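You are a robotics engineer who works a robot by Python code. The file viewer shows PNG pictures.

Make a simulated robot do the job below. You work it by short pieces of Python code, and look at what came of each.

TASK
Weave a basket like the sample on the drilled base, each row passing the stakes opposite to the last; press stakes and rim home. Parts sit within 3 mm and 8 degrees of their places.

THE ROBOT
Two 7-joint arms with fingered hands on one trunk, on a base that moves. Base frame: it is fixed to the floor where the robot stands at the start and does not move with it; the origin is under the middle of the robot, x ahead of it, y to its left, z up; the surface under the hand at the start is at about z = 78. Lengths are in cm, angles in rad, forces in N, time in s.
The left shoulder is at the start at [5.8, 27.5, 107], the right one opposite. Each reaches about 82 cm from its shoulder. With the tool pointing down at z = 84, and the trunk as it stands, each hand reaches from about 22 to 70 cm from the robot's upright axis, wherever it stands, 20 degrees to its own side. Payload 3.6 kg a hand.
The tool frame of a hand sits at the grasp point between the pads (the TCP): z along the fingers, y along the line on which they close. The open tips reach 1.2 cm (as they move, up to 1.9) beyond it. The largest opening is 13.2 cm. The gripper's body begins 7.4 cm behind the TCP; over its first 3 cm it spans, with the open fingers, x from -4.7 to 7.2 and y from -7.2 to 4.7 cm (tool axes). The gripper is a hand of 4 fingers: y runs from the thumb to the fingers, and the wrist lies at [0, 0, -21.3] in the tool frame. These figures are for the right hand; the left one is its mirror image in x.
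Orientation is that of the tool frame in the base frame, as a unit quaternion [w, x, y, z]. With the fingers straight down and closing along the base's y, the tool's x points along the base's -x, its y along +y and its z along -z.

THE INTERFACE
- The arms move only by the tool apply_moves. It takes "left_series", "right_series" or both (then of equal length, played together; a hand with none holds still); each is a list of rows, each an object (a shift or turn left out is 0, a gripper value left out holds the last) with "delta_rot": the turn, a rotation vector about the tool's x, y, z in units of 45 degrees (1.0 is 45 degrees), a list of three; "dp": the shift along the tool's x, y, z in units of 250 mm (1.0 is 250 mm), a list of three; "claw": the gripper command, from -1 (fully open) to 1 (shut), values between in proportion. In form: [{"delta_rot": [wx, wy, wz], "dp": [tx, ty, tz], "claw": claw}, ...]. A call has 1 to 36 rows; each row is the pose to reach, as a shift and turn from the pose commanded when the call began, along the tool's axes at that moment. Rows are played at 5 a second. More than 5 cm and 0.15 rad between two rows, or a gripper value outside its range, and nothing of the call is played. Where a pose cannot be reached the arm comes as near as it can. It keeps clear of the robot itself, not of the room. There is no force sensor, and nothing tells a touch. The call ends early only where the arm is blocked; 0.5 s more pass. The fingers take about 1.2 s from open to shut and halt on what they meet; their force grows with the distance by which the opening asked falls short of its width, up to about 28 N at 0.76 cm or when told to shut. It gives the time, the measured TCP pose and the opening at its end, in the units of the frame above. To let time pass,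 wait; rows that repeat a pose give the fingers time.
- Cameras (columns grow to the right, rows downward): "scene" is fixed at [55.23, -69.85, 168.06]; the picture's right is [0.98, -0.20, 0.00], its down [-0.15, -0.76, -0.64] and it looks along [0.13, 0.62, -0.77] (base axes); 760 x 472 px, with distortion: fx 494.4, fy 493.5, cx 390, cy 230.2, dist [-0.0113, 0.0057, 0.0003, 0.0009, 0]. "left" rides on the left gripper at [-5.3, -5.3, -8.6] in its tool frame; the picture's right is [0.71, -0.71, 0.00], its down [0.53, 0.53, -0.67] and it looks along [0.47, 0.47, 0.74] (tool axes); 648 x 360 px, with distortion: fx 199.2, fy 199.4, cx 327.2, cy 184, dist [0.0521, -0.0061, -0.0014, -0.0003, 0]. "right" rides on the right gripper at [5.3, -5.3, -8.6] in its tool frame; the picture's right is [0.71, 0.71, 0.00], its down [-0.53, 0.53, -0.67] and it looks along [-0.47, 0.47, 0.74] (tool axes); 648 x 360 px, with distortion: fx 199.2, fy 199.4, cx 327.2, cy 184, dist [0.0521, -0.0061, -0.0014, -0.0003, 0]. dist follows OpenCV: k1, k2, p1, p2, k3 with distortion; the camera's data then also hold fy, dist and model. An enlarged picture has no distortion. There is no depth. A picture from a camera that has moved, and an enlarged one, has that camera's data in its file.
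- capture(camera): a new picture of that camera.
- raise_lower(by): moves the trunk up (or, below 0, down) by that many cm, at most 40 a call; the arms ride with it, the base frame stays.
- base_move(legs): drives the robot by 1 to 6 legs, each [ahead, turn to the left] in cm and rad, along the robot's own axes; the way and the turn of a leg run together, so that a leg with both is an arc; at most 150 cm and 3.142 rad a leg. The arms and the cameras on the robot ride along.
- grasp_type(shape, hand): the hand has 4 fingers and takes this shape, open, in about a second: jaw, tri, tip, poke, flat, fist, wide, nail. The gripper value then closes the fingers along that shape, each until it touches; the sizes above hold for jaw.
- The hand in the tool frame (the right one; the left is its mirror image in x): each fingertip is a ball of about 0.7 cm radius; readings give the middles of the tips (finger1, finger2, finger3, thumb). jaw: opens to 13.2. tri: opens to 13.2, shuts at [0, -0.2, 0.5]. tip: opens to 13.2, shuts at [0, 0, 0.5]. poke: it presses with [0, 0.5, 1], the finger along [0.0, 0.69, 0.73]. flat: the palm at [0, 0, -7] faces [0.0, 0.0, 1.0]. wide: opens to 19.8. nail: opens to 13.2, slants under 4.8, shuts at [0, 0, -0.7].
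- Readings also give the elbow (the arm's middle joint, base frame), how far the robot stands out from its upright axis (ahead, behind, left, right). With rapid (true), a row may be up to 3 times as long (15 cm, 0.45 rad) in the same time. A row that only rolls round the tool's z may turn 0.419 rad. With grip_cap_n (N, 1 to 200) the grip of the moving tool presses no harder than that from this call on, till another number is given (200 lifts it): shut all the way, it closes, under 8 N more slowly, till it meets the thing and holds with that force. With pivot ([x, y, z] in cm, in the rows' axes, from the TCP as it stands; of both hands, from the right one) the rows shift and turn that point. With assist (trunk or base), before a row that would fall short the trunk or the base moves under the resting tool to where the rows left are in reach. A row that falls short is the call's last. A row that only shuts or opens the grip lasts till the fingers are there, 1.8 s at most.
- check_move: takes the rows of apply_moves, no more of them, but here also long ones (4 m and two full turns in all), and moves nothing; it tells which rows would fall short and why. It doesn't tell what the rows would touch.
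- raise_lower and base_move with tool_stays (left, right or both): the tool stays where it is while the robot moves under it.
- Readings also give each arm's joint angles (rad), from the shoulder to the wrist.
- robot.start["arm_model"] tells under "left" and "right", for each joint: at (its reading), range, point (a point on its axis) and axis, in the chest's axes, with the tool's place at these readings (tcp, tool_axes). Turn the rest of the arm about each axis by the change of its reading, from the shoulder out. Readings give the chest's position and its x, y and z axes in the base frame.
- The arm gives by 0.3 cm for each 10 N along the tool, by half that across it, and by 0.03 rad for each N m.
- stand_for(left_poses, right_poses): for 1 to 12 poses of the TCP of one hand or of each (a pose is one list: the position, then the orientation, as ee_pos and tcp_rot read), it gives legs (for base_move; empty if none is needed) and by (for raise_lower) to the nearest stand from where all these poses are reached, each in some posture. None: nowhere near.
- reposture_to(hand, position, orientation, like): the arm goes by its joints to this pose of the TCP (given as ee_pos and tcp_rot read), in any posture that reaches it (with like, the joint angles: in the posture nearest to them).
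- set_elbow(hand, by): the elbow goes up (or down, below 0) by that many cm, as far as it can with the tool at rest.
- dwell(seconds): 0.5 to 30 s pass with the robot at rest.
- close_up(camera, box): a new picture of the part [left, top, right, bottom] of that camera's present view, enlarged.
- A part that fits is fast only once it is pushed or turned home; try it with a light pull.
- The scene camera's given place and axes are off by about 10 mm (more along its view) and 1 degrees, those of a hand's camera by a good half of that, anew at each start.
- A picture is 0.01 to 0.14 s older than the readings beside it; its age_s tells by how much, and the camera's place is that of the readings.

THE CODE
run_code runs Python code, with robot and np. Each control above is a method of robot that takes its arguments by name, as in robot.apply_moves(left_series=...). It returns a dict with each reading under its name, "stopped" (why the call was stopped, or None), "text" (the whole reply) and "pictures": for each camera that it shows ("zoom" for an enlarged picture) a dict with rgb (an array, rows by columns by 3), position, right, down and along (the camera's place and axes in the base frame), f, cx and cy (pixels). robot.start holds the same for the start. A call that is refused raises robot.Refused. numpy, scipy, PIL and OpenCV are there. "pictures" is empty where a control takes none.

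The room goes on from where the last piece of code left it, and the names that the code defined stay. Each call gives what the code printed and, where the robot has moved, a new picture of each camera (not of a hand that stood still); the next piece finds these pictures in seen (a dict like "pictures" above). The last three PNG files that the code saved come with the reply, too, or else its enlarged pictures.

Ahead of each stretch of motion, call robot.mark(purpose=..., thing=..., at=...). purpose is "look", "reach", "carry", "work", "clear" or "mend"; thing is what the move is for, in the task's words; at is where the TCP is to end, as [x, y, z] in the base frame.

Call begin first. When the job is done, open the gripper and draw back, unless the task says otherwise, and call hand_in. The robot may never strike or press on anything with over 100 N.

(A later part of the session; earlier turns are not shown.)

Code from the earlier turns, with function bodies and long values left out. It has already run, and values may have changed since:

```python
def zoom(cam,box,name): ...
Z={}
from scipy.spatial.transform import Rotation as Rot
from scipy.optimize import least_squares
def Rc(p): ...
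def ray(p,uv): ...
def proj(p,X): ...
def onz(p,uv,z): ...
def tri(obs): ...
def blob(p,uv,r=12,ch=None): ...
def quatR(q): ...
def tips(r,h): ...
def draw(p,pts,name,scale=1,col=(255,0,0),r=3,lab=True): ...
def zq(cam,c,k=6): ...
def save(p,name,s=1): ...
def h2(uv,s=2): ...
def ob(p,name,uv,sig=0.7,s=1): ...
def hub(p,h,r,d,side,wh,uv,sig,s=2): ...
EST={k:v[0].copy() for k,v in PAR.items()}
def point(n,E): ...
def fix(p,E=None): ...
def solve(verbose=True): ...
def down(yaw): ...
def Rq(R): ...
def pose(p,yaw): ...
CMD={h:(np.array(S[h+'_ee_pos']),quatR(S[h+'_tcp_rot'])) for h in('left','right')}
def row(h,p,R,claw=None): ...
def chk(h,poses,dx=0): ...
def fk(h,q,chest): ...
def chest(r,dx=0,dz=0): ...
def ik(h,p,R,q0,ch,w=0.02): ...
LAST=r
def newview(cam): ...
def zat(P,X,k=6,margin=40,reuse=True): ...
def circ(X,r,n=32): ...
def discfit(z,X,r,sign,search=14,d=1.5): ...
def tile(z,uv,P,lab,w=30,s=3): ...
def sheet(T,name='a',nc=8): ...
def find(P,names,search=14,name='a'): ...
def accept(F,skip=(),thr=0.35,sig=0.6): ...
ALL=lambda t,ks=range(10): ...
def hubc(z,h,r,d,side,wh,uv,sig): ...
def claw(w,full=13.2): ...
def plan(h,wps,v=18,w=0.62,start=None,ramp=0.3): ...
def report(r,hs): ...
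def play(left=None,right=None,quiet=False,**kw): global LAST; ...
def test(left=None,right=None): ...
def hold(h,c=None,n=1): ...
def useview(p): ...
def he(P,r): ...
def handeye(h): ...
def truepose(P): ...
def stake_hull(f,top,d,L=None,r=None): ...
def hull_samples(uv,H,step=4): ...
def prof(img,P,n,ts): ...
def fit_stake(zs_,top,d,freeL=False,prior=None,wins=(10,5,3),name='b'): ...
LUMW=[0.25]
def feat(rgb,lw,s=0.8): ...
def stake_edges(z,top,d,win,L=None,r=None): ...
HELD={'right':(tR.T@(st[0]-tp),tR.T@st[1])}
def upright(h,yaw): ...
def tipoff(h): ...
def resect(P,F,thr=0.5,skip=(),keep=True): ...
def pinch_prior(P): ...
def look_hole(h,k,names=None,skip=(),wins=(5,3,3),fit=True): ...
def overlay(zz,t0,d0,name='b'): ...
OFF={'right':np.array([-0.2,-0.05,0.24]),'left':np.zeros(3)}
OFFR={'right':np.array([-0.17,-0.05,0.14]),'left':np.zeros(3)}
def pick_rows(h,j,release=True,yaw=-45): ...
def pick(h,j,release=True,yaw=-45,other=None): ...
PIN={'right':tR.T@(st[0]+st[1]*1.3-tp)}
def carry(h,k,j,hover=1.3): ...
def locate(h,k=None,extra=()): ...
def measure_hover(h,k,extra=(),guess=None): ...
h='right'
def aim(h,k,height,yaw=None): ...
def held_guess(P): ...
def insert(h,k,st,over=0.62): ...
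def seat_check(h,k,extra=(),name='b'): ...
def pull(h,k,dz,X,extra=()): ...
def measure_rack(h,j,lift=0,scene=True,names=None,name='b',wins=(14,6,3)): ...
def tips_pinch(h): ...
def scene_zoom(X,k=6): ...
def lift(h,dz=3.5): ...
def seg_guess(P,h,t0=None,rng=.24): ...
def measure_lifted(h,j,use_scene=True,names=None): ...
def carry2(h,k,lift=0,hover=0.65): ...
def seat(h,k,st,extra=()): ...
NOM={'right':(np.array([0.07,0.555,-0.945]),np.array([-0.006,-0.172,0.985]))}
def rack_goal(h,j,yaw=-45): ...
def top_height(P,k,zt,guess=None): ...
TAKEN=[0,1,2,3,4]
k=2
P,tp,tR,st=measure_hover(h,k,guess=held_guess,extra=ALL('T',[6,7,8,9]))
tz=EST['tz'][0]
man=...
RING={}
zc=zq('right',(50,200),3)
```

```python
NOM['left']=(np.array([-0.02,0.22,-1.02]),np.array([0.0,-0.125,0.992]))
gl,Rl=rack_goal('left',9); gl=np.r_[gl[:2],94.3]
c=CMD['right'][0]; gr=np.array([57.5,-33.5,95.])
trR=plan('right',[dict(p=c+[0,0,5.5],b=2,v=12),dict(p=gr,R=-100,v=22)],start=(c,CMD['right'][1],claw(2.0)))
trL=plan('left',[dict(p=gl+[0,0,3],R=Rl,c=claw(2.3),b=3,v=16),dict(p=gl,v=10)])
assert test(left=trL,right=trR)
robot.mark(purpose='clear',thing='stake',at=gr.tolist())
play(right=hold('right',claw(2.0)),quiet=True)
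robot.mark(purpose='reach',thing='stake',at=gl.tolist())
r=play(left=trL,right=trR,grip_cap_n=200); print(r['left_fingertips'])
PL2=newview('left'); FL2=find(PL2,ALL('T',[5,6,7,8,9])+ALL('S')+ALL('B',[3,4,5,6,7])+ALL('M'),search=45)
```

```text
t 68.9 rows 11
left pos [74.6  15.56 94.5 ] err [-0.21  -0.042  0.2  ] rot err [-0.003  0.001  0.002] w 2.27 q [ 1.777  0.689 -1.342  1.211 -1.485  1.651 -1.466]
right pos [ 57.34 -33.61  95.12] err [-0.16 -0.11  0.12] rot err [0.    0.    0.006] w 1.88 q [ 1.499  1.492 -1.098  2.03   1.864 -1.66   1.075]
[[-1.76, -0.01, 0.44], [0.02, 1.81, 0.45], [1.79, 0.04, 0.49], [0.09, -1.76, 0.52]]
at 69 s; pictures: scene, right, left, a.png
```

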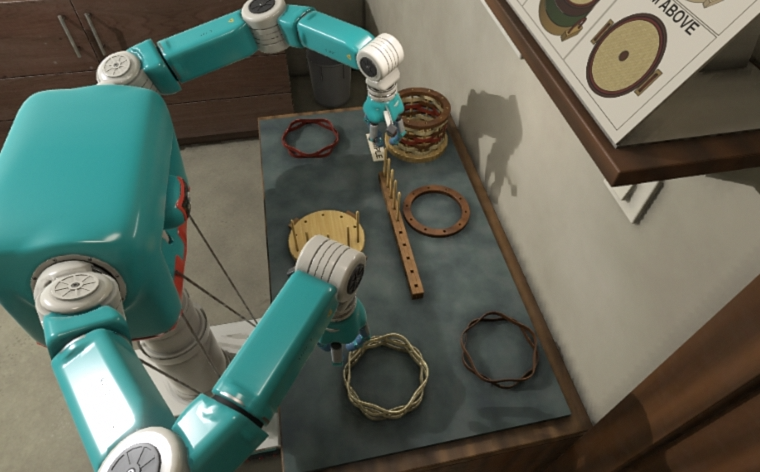

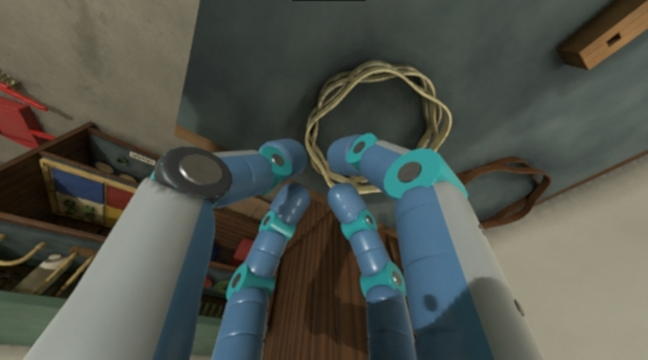

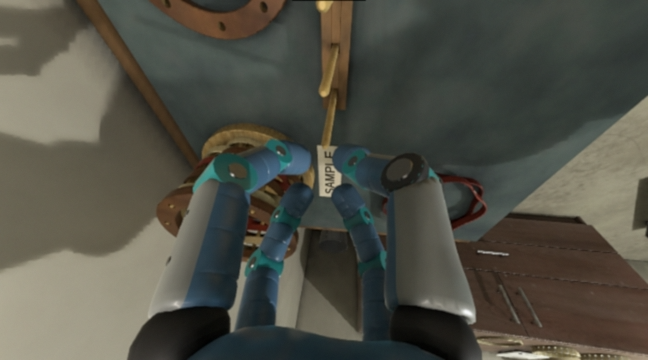

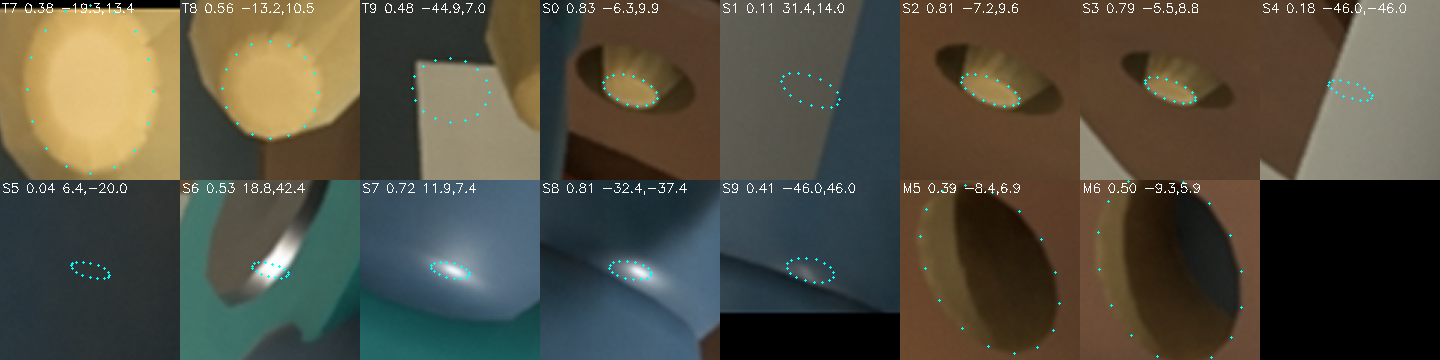

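```python
import time
accept(FL2,skip=('T9','S1','S4','S5','S6','S7','S8','S9'),sig=1.0)
zl=zat(PL2,point(('L',1),EST)+[-1.8,0,0],k=4,reuse=False)
t=time.time(); sd=solve(False); print(time.time()-t)
for k_ in('scene','right','left','B','R','M','S','Tz','tz','V'+PL2['view']): print(k_,EST[k_],sd[k_][:6])
draw(zl,proj(fix(zl),np.array([point(('L',0),EST),point(('L',1),EST),point(('T',9),EST),point(('K',2),EST)]+list(tips(LAST,'left')))),'b',2)
tp,tR=truepose(PL2); print(tp-CMD['left'][0],Rot.from_matrix(tR@CMD['left'][1].T).as_rotvec())
zs=scene_zoom(point(('T',9),EST)+[0,0,2]); draw(zs,proj(fix(zs),np.array([point(('T',9),EST)]+list(tips(LAST,'left')))),'c',2)
```

```text
rms 0.4119654061543708
52.26004767417908
scene [ 0.4   -0.465  0.62  -0.007  0.028 -0.016] [0.089 0.113 0.128 0.001 0.001 0.001]
right [ 0.407 -0.257  1.568  0.004  0.007  0.007] [0.026 0.095 0.103 0.001 0.001 0.001]
left [ 0.35   0.016 -0.117  0.    -0.002 -0.007] [0.032 0.097 0.107 0.002 0.002 0.002]
B [58.453 -0.565 81.127 -1.568] [0.024 0.029 0.139 0.001]
R [7.] [0.003]
M [85.079  4.125 80.531 -1.569] [0.03  0.037 0.141 0.001]
S [86.352 29.578 91.299 -2.195] [0.041 0.052 0.142 0.002]
Tz [90.916] [0.139]
tz [79.351] [0.145]
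Vl32 [ 0.072 -0.076  0.11   0.001 -0.     0.001] [0.039 0.039 0.05  0.002 0.002 0.002]
[-0.095 -0.106 -0.038] [-0.004 -0.001  0.   ]
at 69 s; pictures: b.png, c.png
```

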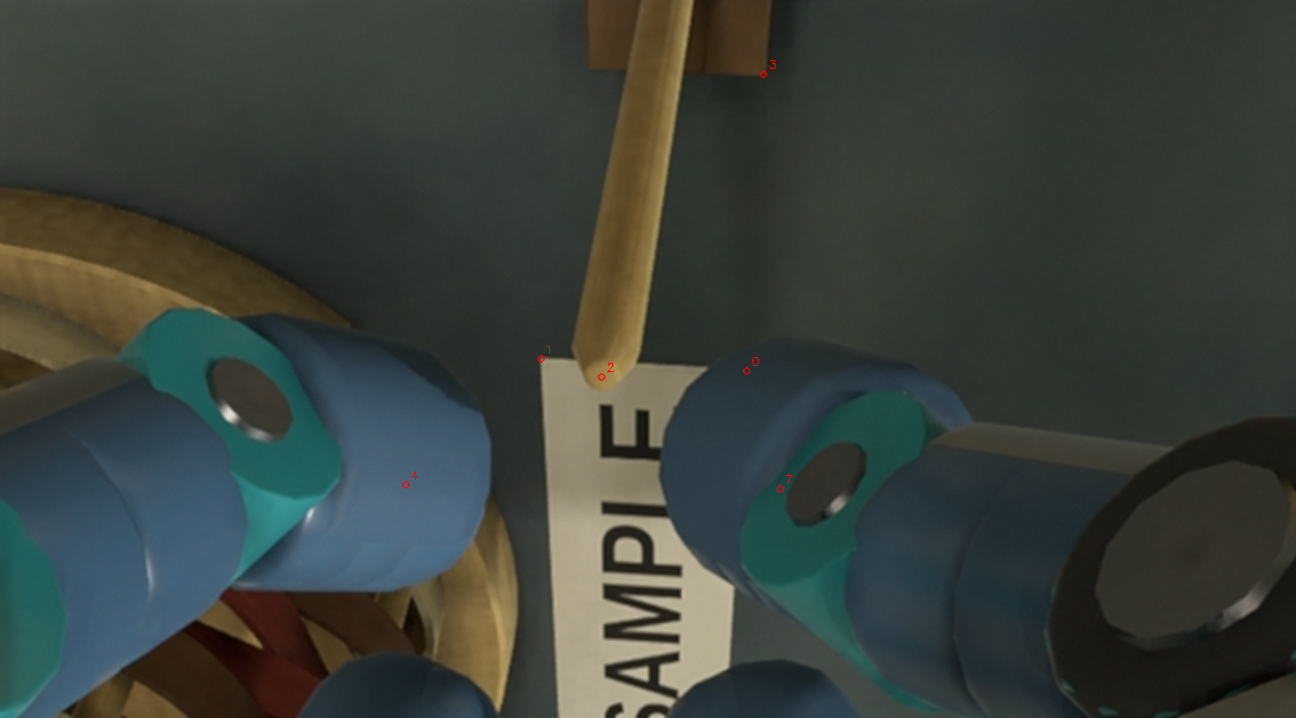

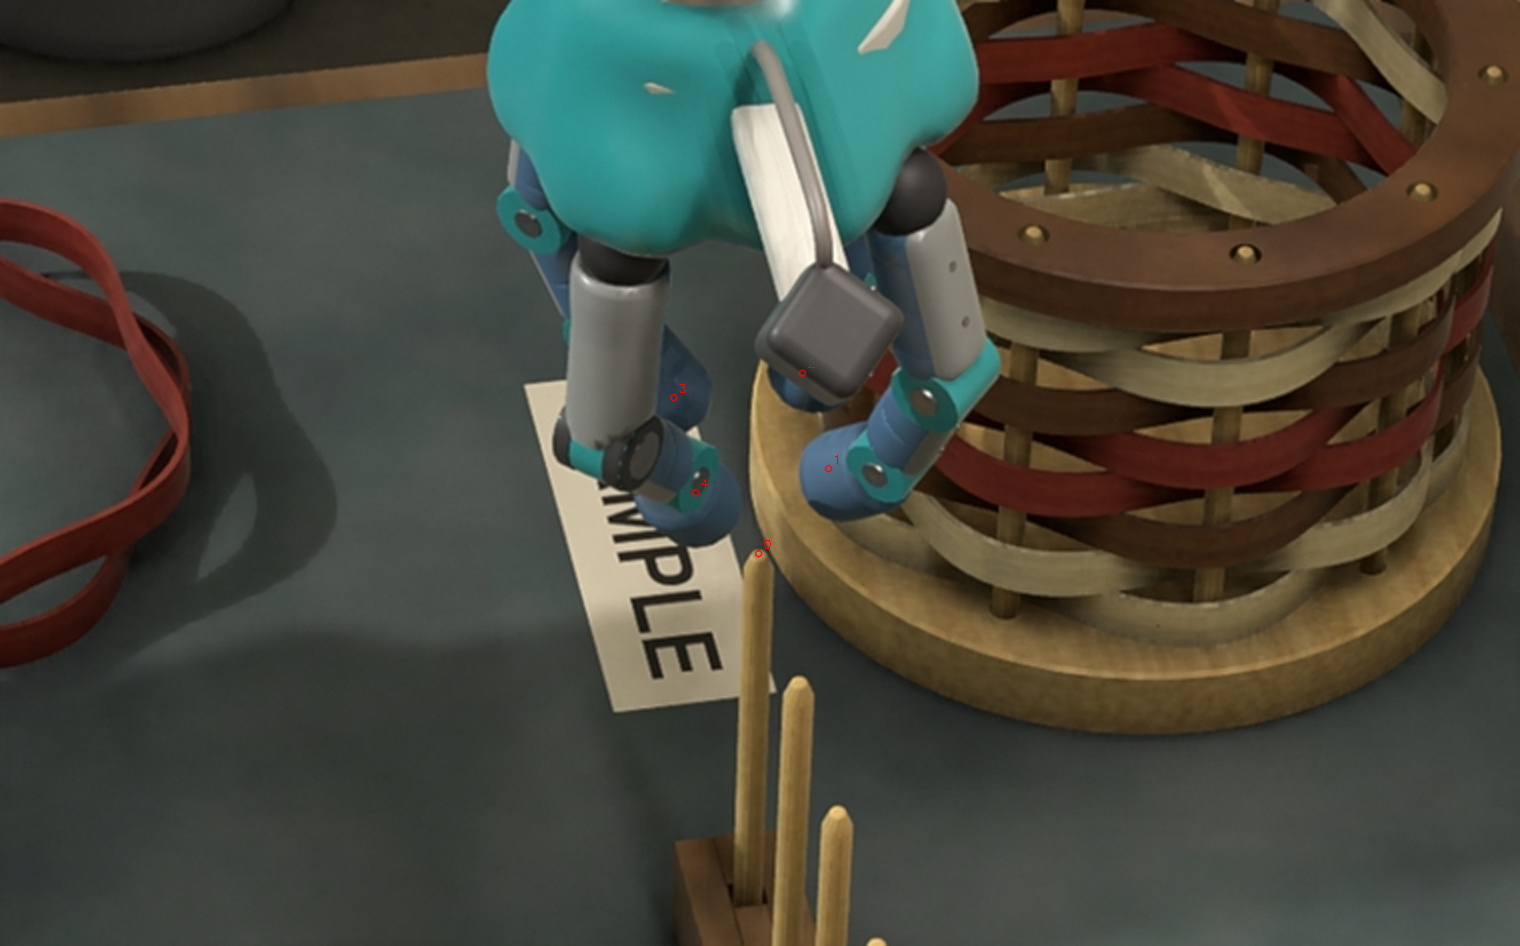

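```python
h='left'; OFFR[h]=np.array([-0.11,-0.09,0.02]); OFF[h]=np.array([-0.15,-0.09,0.08])
g,R=rack_goal(h,9); tr=plan(h,[dict(p=g,R=R)],v=8)+[(g,R,1.0)]; assert test(left=tr)
robot.mark(purpose='reach',thing='stake',at=g.tolist())
r=play(left=tr,grip_cap_n=200); print(r['left_fingertips'])
z=zq('left',(328,150),3); zs=scene_zoom(point(('T',9),EST)-[0,0,2]); save(np.hstack([z['rgb'],zs['rgb'][57:416]]),'c')
t_=np.array(r['left_fingertips'])
if np.abs(t_[:,:2]).max()<1.0:
    lift(h); P,st=measure_lifted(h,9,names=ALL('T',[7,8])+ALL('S',[0,1,2,3])+ALL('M',[4,5,6,7]))
```

```text
t 71.5 rows 6
left pos [74.76 15.87 90.13] err [-0.215  0.067  0.234] rot err [-0.003  0.001  0.002] w 0.01 q [ 1.709  0.688 -1.367  1.248 -1.527  1.581 -1.445]
[[-0.8, -0.05, 0.6], [-0.02, 0.68, 0.53], [0.49, 0.0, 0.47], [0.01, -0.69, 0.44]]
t 73.2 rows 6
left pos [74.78 15.76 93.64] err [-0.195 -0.043  0.244] rot err [-0.003  0.001  0.002] w 0.06 q [ 1.763  0.691 -1.344  1.213 -1.496  1.641 -1.47 ]
[[-0.8, -0.05, 0.6], [-0.02, 0.61, 0.58], [0.38, -0.04, 0.47], [-0.01, -0.57, 0.48]]
resect 4 [-0.038  0.018  0.066  0.    -0.     0.001] max px 0.2
[('T', 8), ('S', 1), ('S', 2), ('S', 3)] true-cmd [-0.077 -0.053  0.056] rot [-0.002 -0.001 -0.   ]
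coarse tilt 0.036 -0.072
stake top [75.092 15.639 94.636] bot [74.768 16.263 83.018] L 11.640 r 0.309 n [156, 62] med px 0.26
stake top [75.106 15.73  94.569] bot [74.772 16.297 82.948] L 11.640 r 0.311 n [157, 62, 126] med px 0.26
held (array([-0.164,  0.271, -1.091]), array([ 0.057, -0.11 ,  0.992])) pinch [-0.09   0.128  0.199] from tips [-0.21  0.05  0.35]
at 73 s; pictures: scene, left, c.png, a.png, b.png
```

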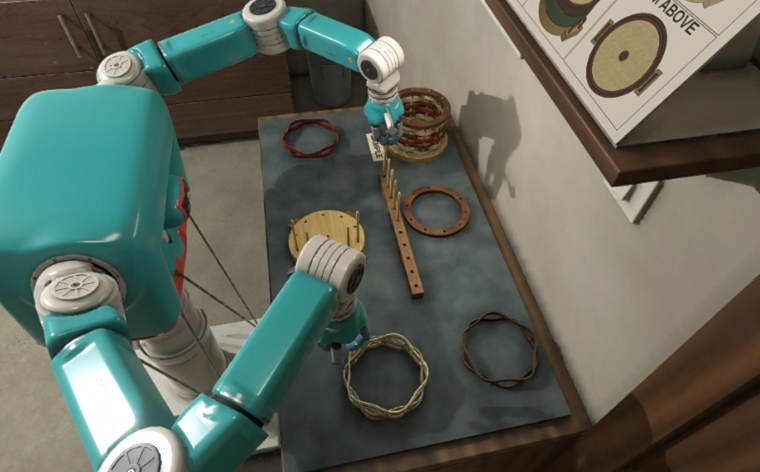

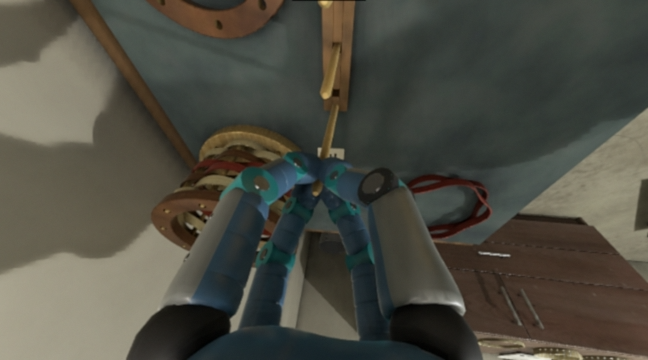

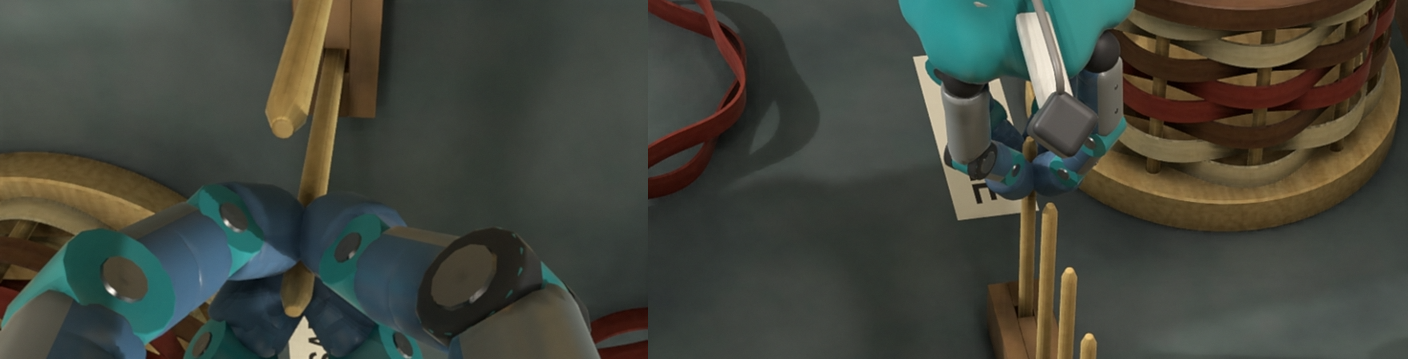

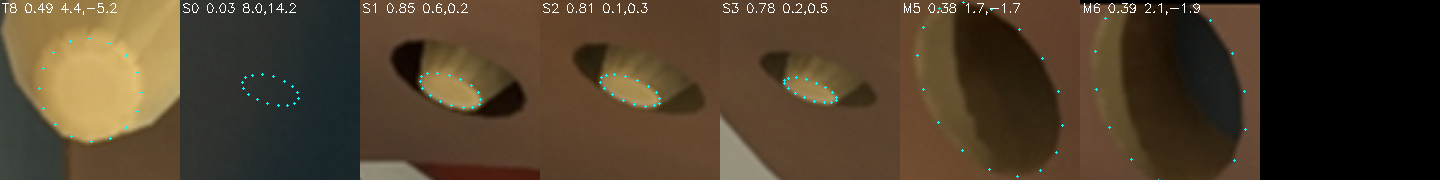

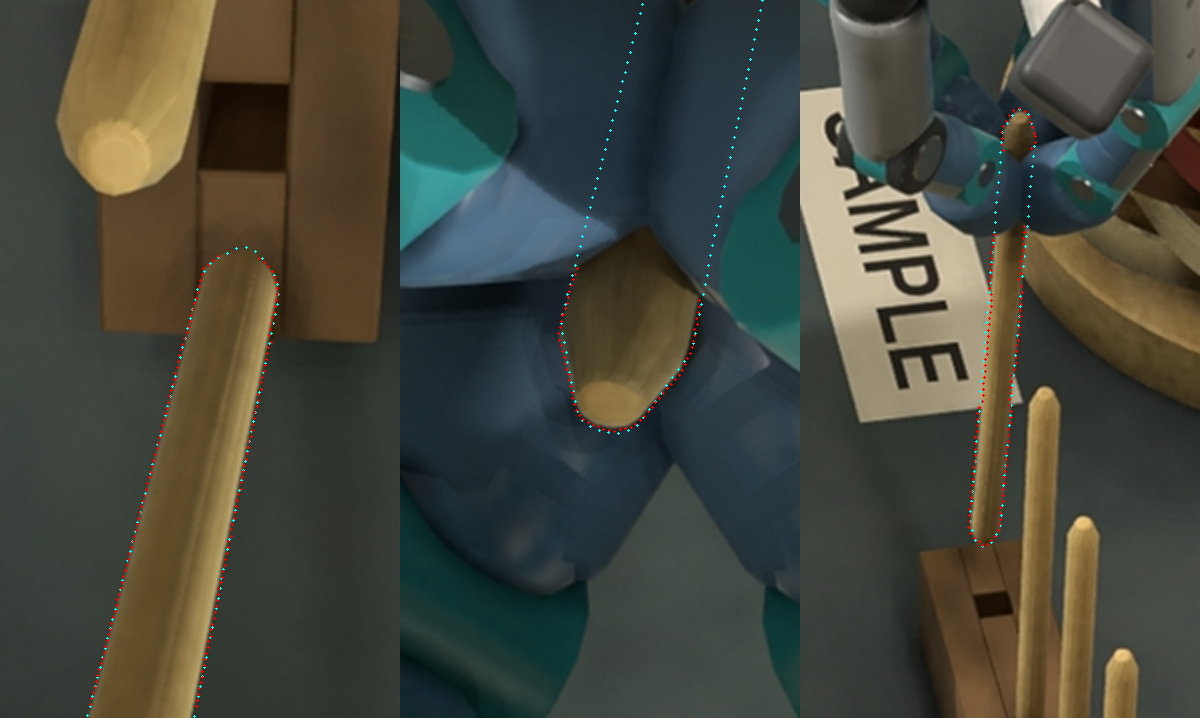

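```python
TAKEN.append(9); OFF[h]=OFFR[h]+[-0.03,0,0.05]
def refine_scene(P,st,k):
    h=P['cam']; tp,tR=truepose(P); H=point(('B',k),EST); X=tp+tR@PIN[h]; ztop=HELD[h][0][2]
    zz=[zat(P,st[0]+st[1]*10,reuse=False),zat(P,st[0],reuse=False),scene_zoom(st[0]+st[1]*5)]
    s2=fit_stake(zz,st[0],st[1],prior=lambda t,d:np.r_[np.cross(X-t,d)/0.05,((tR.T@(t-tp))[2]-ztop)/0.05],wins=(3,3))
    print('with scene: tip-hole',s2[0]+s2[1]*11.6-H,'dir',s2[1]); return s2
k=7; carry2(h,k); P,tp,tR,st=measure_hover(h,k,guess=held_guess); s2=refine_scene(P,st,k)
```

```text
t 75.7 rows 10
left pos [51.49  1.62 92.35] err [-0.231  0.019  0.201] rot err [0.001 0.003 0.004] w 0.06 q [ 1.88   0.553 -1.29   1.967 -1.401  1.559 -0.546]
[[-0.8, -0.05, 0.6], [-0.02, 0.61, 0.58], [0.38, -0.04, 0.47], [-0.01, -0.57, 0.48]]
resect 4 [ 0.001 -0.018 -0.055  0.    -0.001  0.001] max px 0.2
[('B', 3), ('B', 4), ('B', 5), ('B', 6)] true-cmd [-0.253 -0.148  0.11 ] rot [-0.001  0.005  0.004]
stake top [51.667  1.456 93.379] bot [51.605  1.588 81.739] L 11.640 r 0.274 n [151, 57] med px 0.49
held (array([-0.2  ,  0.26 , -1.089]), array([ 0.066, -0.102,  0.993])) tip-hole [-0.185  0.005  0.652] dir [-0.005  0.011 -1.   ]
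stake top [51.699  1.631 93.221] bot [51.618  1.66  81.581] L 11.640 r 0.282 n [158, 57, 113] med px 0.70
with scene: tip-hole [-0.172  0.077  0.495] dir [-0.007  0.003 -1.   ]
at 76 s; pictures: scene, left, a.png, b.png
```

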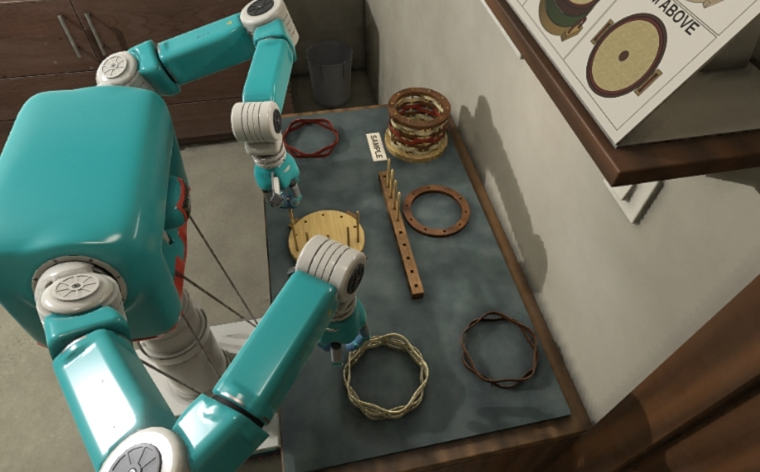

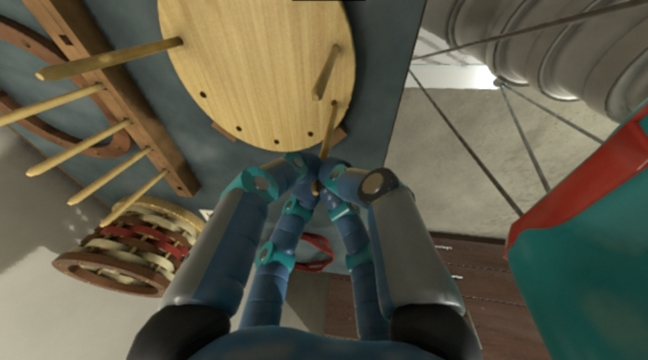

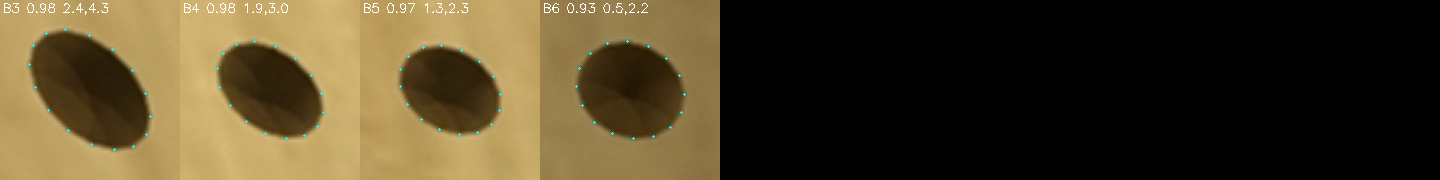

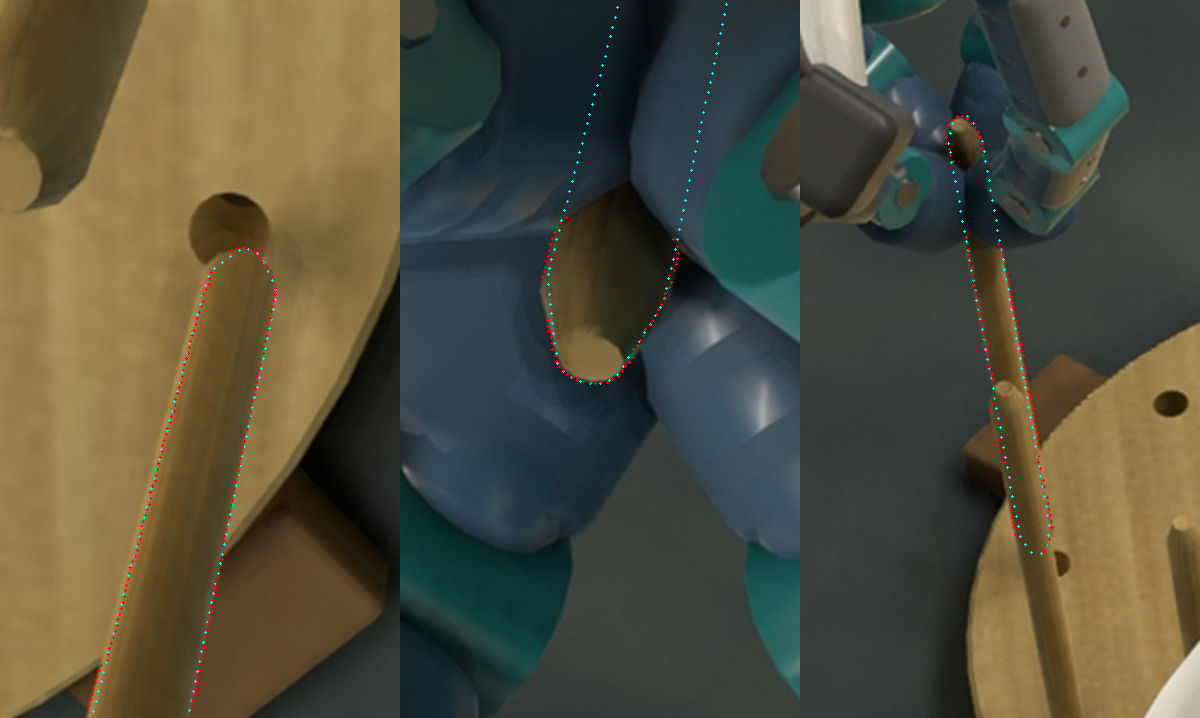

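```python
PIN[h]=HELD[h][0]+1.3*HELD[h][1]
st=(st[0]+[0.025,0.015,-0.02],st[1],st[2]); ok=seat(h,k,st)
```

```text
t 77.8 rows 8
left pos [51.79  1.55 90.08] err [-0.091 -0.031  0.583] rot err [-0.005 -0.001  0.006] w 0.13 q [ 1.841  0.541 -1.325  1.976 -1.459  1.529 -0.538]
[[-0.74, 0.02, 0.48], [-0.02, 0.61, 0.58], [0.38, -0.04, 0.47], [-0.04, -0.56, 0.43]]
resect 4 [-0.019 -0.01   0.021  0.     0.    -0.001] max px 0.2
[('B', 3), ('B', 4), ('B', 5), ('B', 6)] true-cmd [-0.138 -0.177  0.537] rot [-0.005 -0.001  0.003]
force along z ~ 14.2 N
rigid-hold top above base 10.03
stake top [52.014  1.384 91.285] bot [51.761  1.611 79.65 ] L 11.640 r 0.284 n [63] med px 0.71
lateral [ 0.223 -0.199] above base 10.138
t 78.9 rows 3
left pos [51.61  1.71 90.14] err [-0.171  0.029 -0.054] rot err [-0.001  0.004  0.004] w 0.11 q [ 1.845  0.543 -1.321  1.979 -1.449  1.534 -0.536]
resect 4 [ 0.053 -0.019  0.028  0.     0.001 -0.   ] max px 0.1
[('B', 3), ('B', 4), ('B', 5), ('B', 6)] true-cmd [-0.178 -0.185 -0.015] rot [-0.001  0.005  0.004]
force along z ~ -4.2 N
rigid-hold top above base 10.17
stake top [51.837  1.499 91.323] bot [51.785  1.595 79.684] L 11.640 r 0.285 n [62] med px 0.54
lateral [ 0.047 -0.084] above base 10.176
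holds
at 79 s; pictures: scene, left, c.png, a.png, b.png
```

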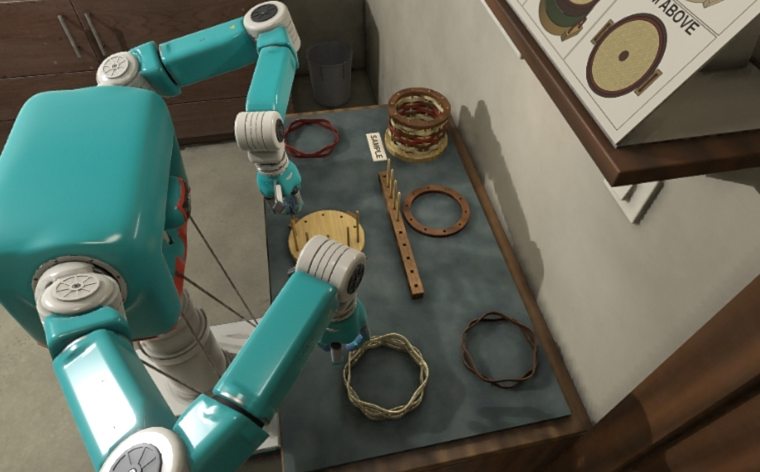

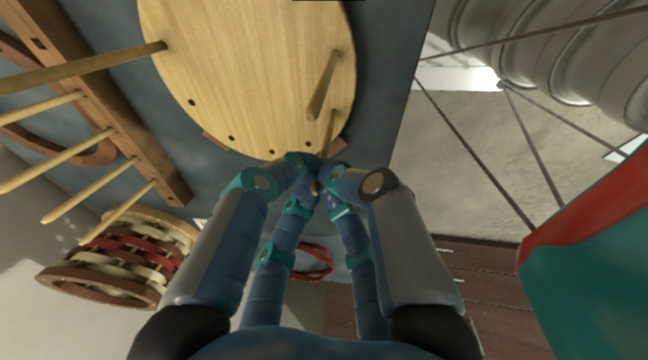

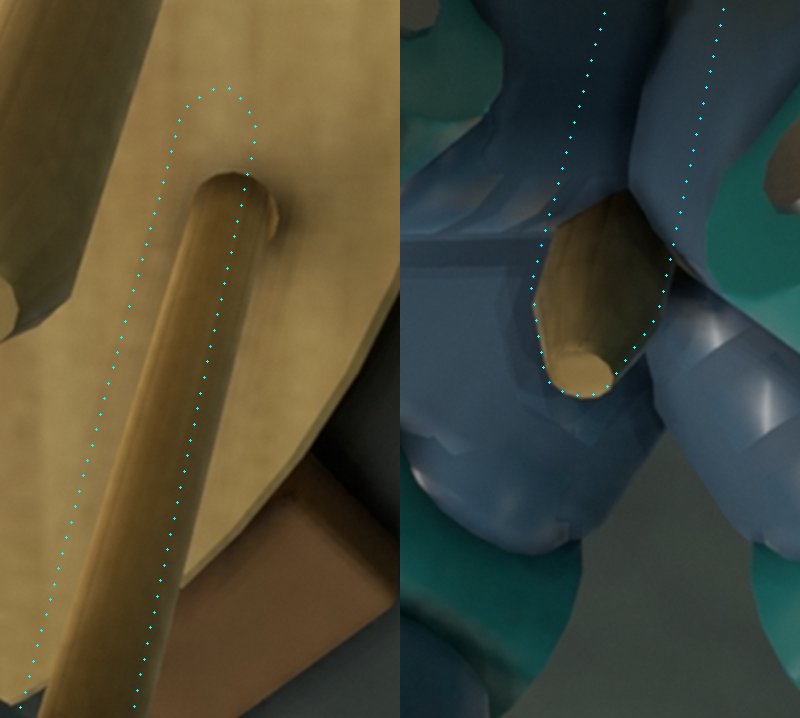

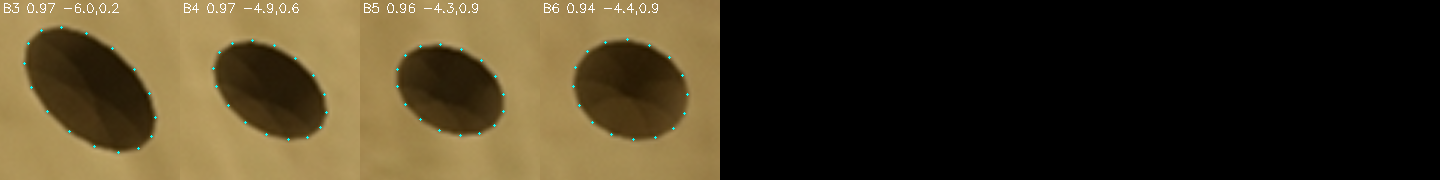

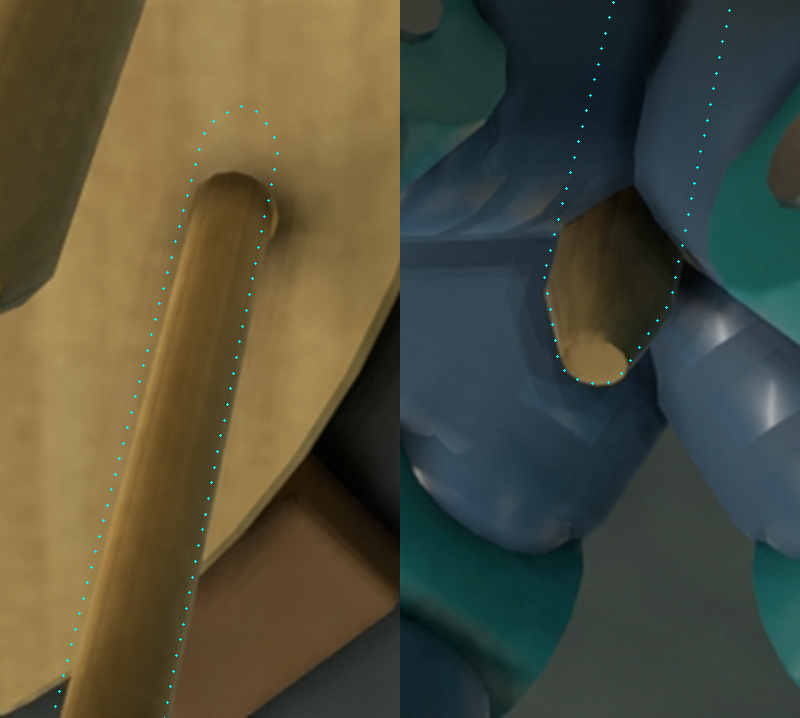

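```python
NOM['left']=(np.array([-0.1,0.26,-1.0]),np.array([0.03,-0.11,0.993]))
def tips_pinch(h):
    t=np.array(LAST[h+'_fingertips']); return np.array([(t[0,0]+t[2,0])/2+(0.085 if h=='right' else 0.08),(t[1,1]+t[3,1])/2+(0.03 if h=='right' else 0.06),0.35])
def next_stake(h,j):
    r=pick(h,j)
    z=zq(h,(328,150),3); zs=scene_zoom(point(('T',j),EST)-[0,0,2]); save(np.hstack([z['rgb'],zs['rgb'][57:416]]),'c')
    assert np.abs(np.array(r[h+'_fingertips'])[:,:2]).max()<1.0
    TAKEN.append(j); lift(h)
    return measure_lifted(h,j,names=ALL('T',[i for i in range(10) if i not in TAKEN])+ALL('S',[0,1,2,3,9])+ALL('M',[3,4,5,6,7,8]))
P,st=next_stake('left',8)
```

```text
t 84.2 rows 13
left pos [74.65 12.16 90.05] err [-0.259  0.051  0.177] rot err [-0.003  0.003  0.002] w 0.17 q [ 1.719  0.613 -1.358  1.204 -1.522  1.56  -1.412]
[[-0.66, -0.03, 0.46], [-0.03, 0.76, 0.48], [0.5, 0.01, 0.52], [-0.03, -0.52, 0.39]]
t 85.9 rows 6
left pos [74.78 12.16 93.46] err [-0.129  0.051  0.087] rot err [-0.003  0.003  0.002] w 0.27 q [ 1.77   0.618 -1.335  1.175 -1.492  1.616 -1.431]
[[-0.89, -0.03, 0.49], [-0.03, 0.76, 0.48], [0.26, -0.02, 0.24], [-0.02, -0.34, 0.28]]
resect 5 [-0.024  0.012  0.065  0.001 -0.001  0.002] max px 0.6
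[('T', 7), ('S', 2), ('S', 3), ('M', 6), ('M', 7)] true-cmd [-0.142 -0.022 -0.069] rot [-0.003  0.003  0.001]
coarse tilt -0.104 0.004
stake top [75.087 12.13  94.361] bot [76.156 12.147 82.77 ] L 11.640 r 0.315 n [35, 23] med px 1.22
stake top [75.131 12.249 94.31 ] bot [76.126 12.193 82.713] L 11.640 r 0.308 n [31, 27, 69] med px 1.20
held (array([-0.173,  0.475, -0.956]), array([-0.034, -0.049,  0.998])) pinch [-0.217  0.412  0.342] from tips [-0.235  0.27   0.35 ]
at 86 s; pictures: scene, left, c.png, a.png, b.png
```

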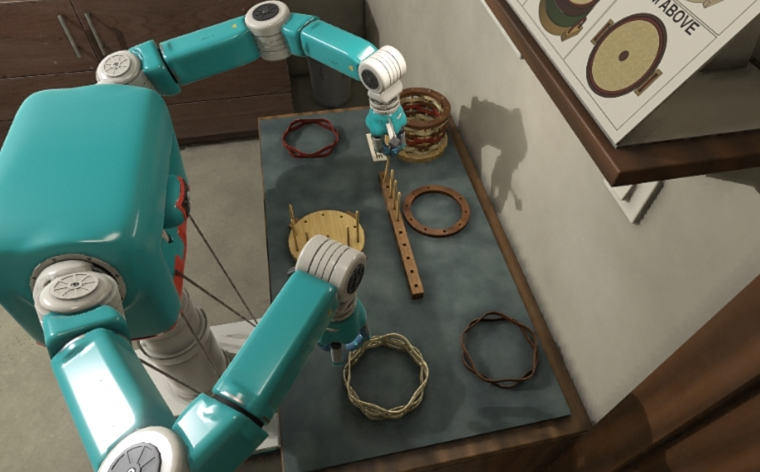

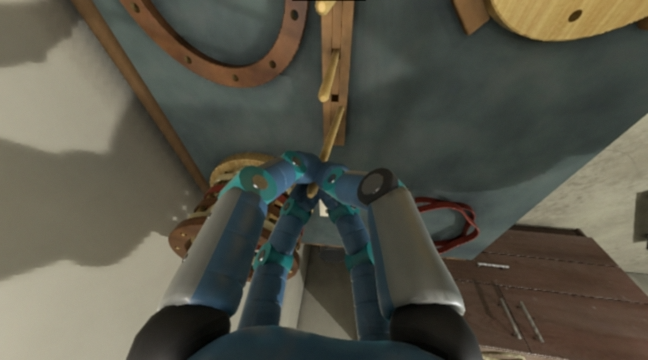

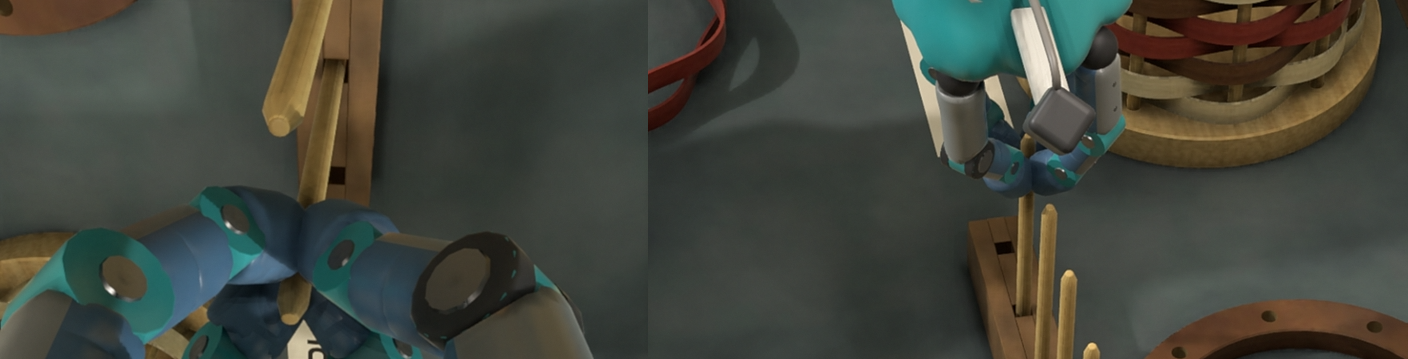

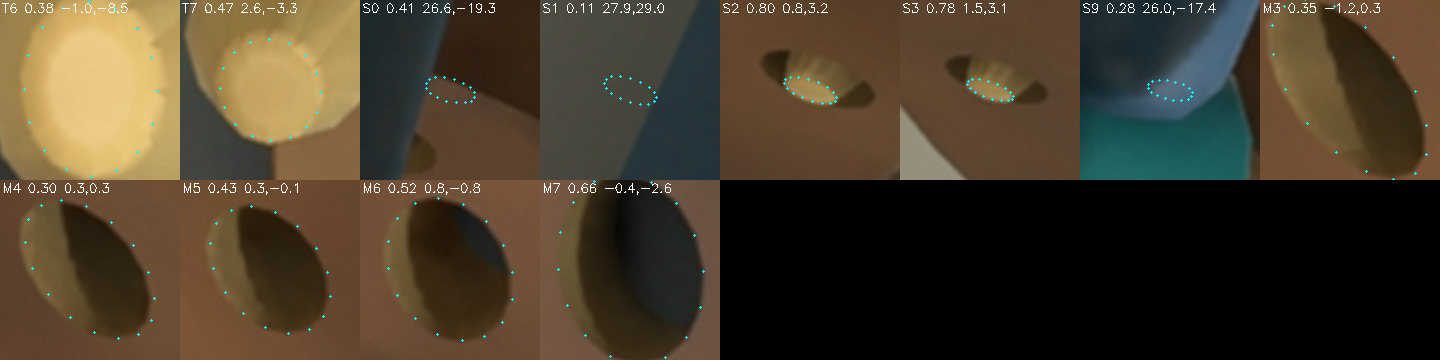

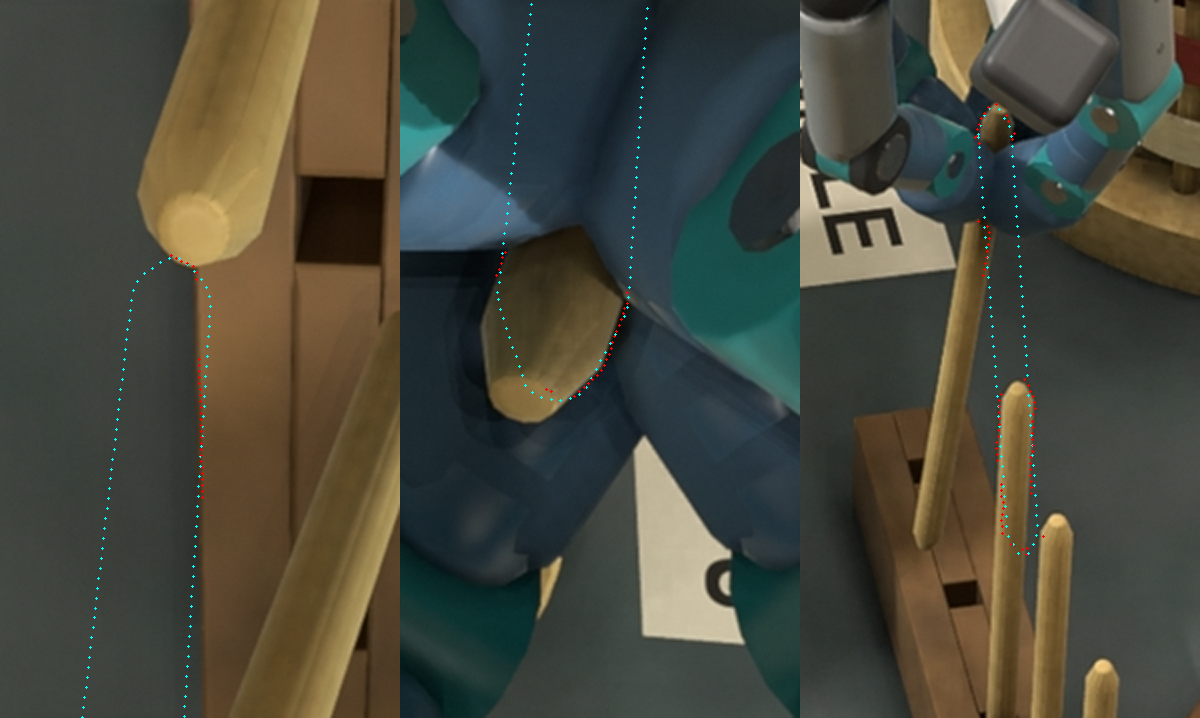

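```python
def guess_px(P,uv):
    h=P['cam']; tp,tR=truepose(P); X=tp+tR@PIN[h]; o,d=ray(fix(P),uv); b=np.dot(X-o,d); t=b+np.sqrt(10.1**2-np.sum((X-o)**2)+b*b)
    dd=o+t*d-X; dd/=np.linalg.norm(dd); return X-1.3*dd,dd
def refit(P,uv,use_scene=True):
    h=P['cam']; PIN[h]=tips_pinch(h); tp,tR=truepose(P); X=tp+tR@PIN[h]; t0,d0=guess_px(P,uv); LUMW[0]=0.25
    zz=[zat(P,t0+d0*10,reuse=False),zat(P,t0,reuse=False)]
    st=fit_stake(zz,t0,d0,prior=lambda t,d:np.r_[np.cross(X-t,d)/0.03,((tR.T@(t-tp))[2]+1.0)/0.05],wins=(14,8,5,3))
    if use_scene:
        zz.append(scene_zoom(t0+d0*5))
        st=fit_stake(zz,st[0],st[1],prior=lambda t,d:np.r_[np.cross(X-t,d)/0.07,((tR.T@(t-tp))[2]+1.0)/0.1],wins=(4,3,3))
    HELD[h]=(tR.T@(st[0]-tp),tR.T@st[1]); PIN[h]=HELD[h][0]+1.3*HELD[h][1]; print('held',HELD[h],'pinch',PIN[h],'from tips',tips_pinch(h)); return st
st=refit(P,(343.5,108.5))
```

```text
stake top [75.253 12.157 94.556] bot [74.136 12.369 82.971] L 11.640 r 0.303 n [160, 60] med px 0.25
stake top [75.261 12.203 94.519] bot [74.138 12.387 82.935] L 11.640 r 0.305 n [160, 61, 131] med px 0.50
held (array([-0.304,  0.557, -1.153]), array([ 0.109, -0.162,  0.981])) pinch [-0.161  0.346  0.122] from tips [-0.235  0.27   0.35 ]
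at 86 s; pictures: b.png
```

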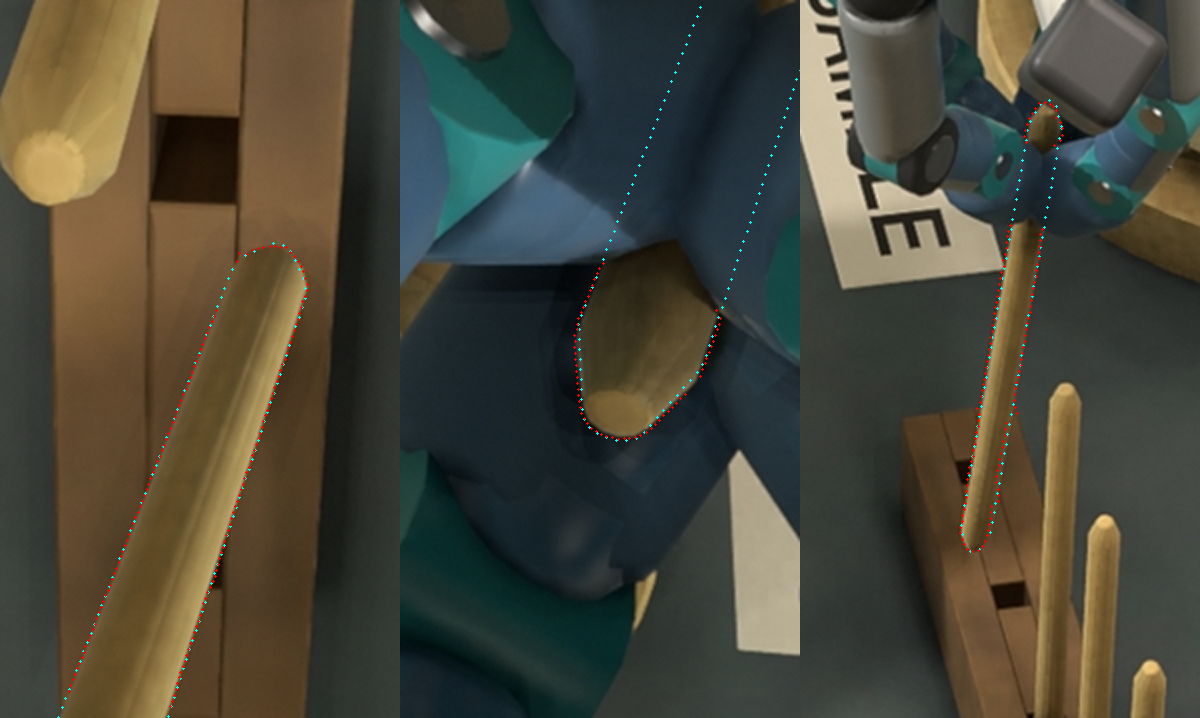

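```python
k=6; carry2(h,k); P,tp,tR,st=measure_hover(h,k,guess=held_guess,extra=ALL('T',[5,6,7])+ALL('S',[0,9,8])); s2=refine_scene(P,st,k)
```

```text
t 88.0 rows 8
left pos [54.05  5.09 92.13] err [-0.129 -0.149  0.117] rot err [-0.    -0.     0.004] w 0.31 q [ 1.803  0.707 -1.278  2.082 -1.518  1.517 -0.939]
[[-0.89, -0.03, 0.49], [-0.02, 0.61, 0.38], [0.26, -0.02, 0.24], [-0.06, -0.41, 0.32]]
resect 6 [ 0.045 -0.08  -0.084 -0.002 -0.001  0.001] max px 0.6
[('B', 3), ('B', 4), ('B', 5), ('T', 5), ('T', 6), ('T', 7)] true-cmd [-0.192 -0.199  0.03 ] rot [0.001 0.002 0.004]
stake top [54.307  4.994 93.262] bot [54.718  5.369 81.635] L 11.640 r 0.285 n [149, 54] med px 0.63
held (array([-0.306,  0.46 , -1.133]), array([ 0.122, -0.115,  0.986])) tip-hole [0.392 0.279 0.548] dir [ 0.035  0.032 -0.999]
stake top [54.299  4.99  93.224] bot [54.746  5.364 81.598] L 11.640 r 0.297 n [165, 59, 106] med px 0.55
with scene: tip-hole [0.419 0.274 0.512] dir [ 0.038  0.032 -0.999]
at 88 s; pictures: scene, left, a.png, b.png
```

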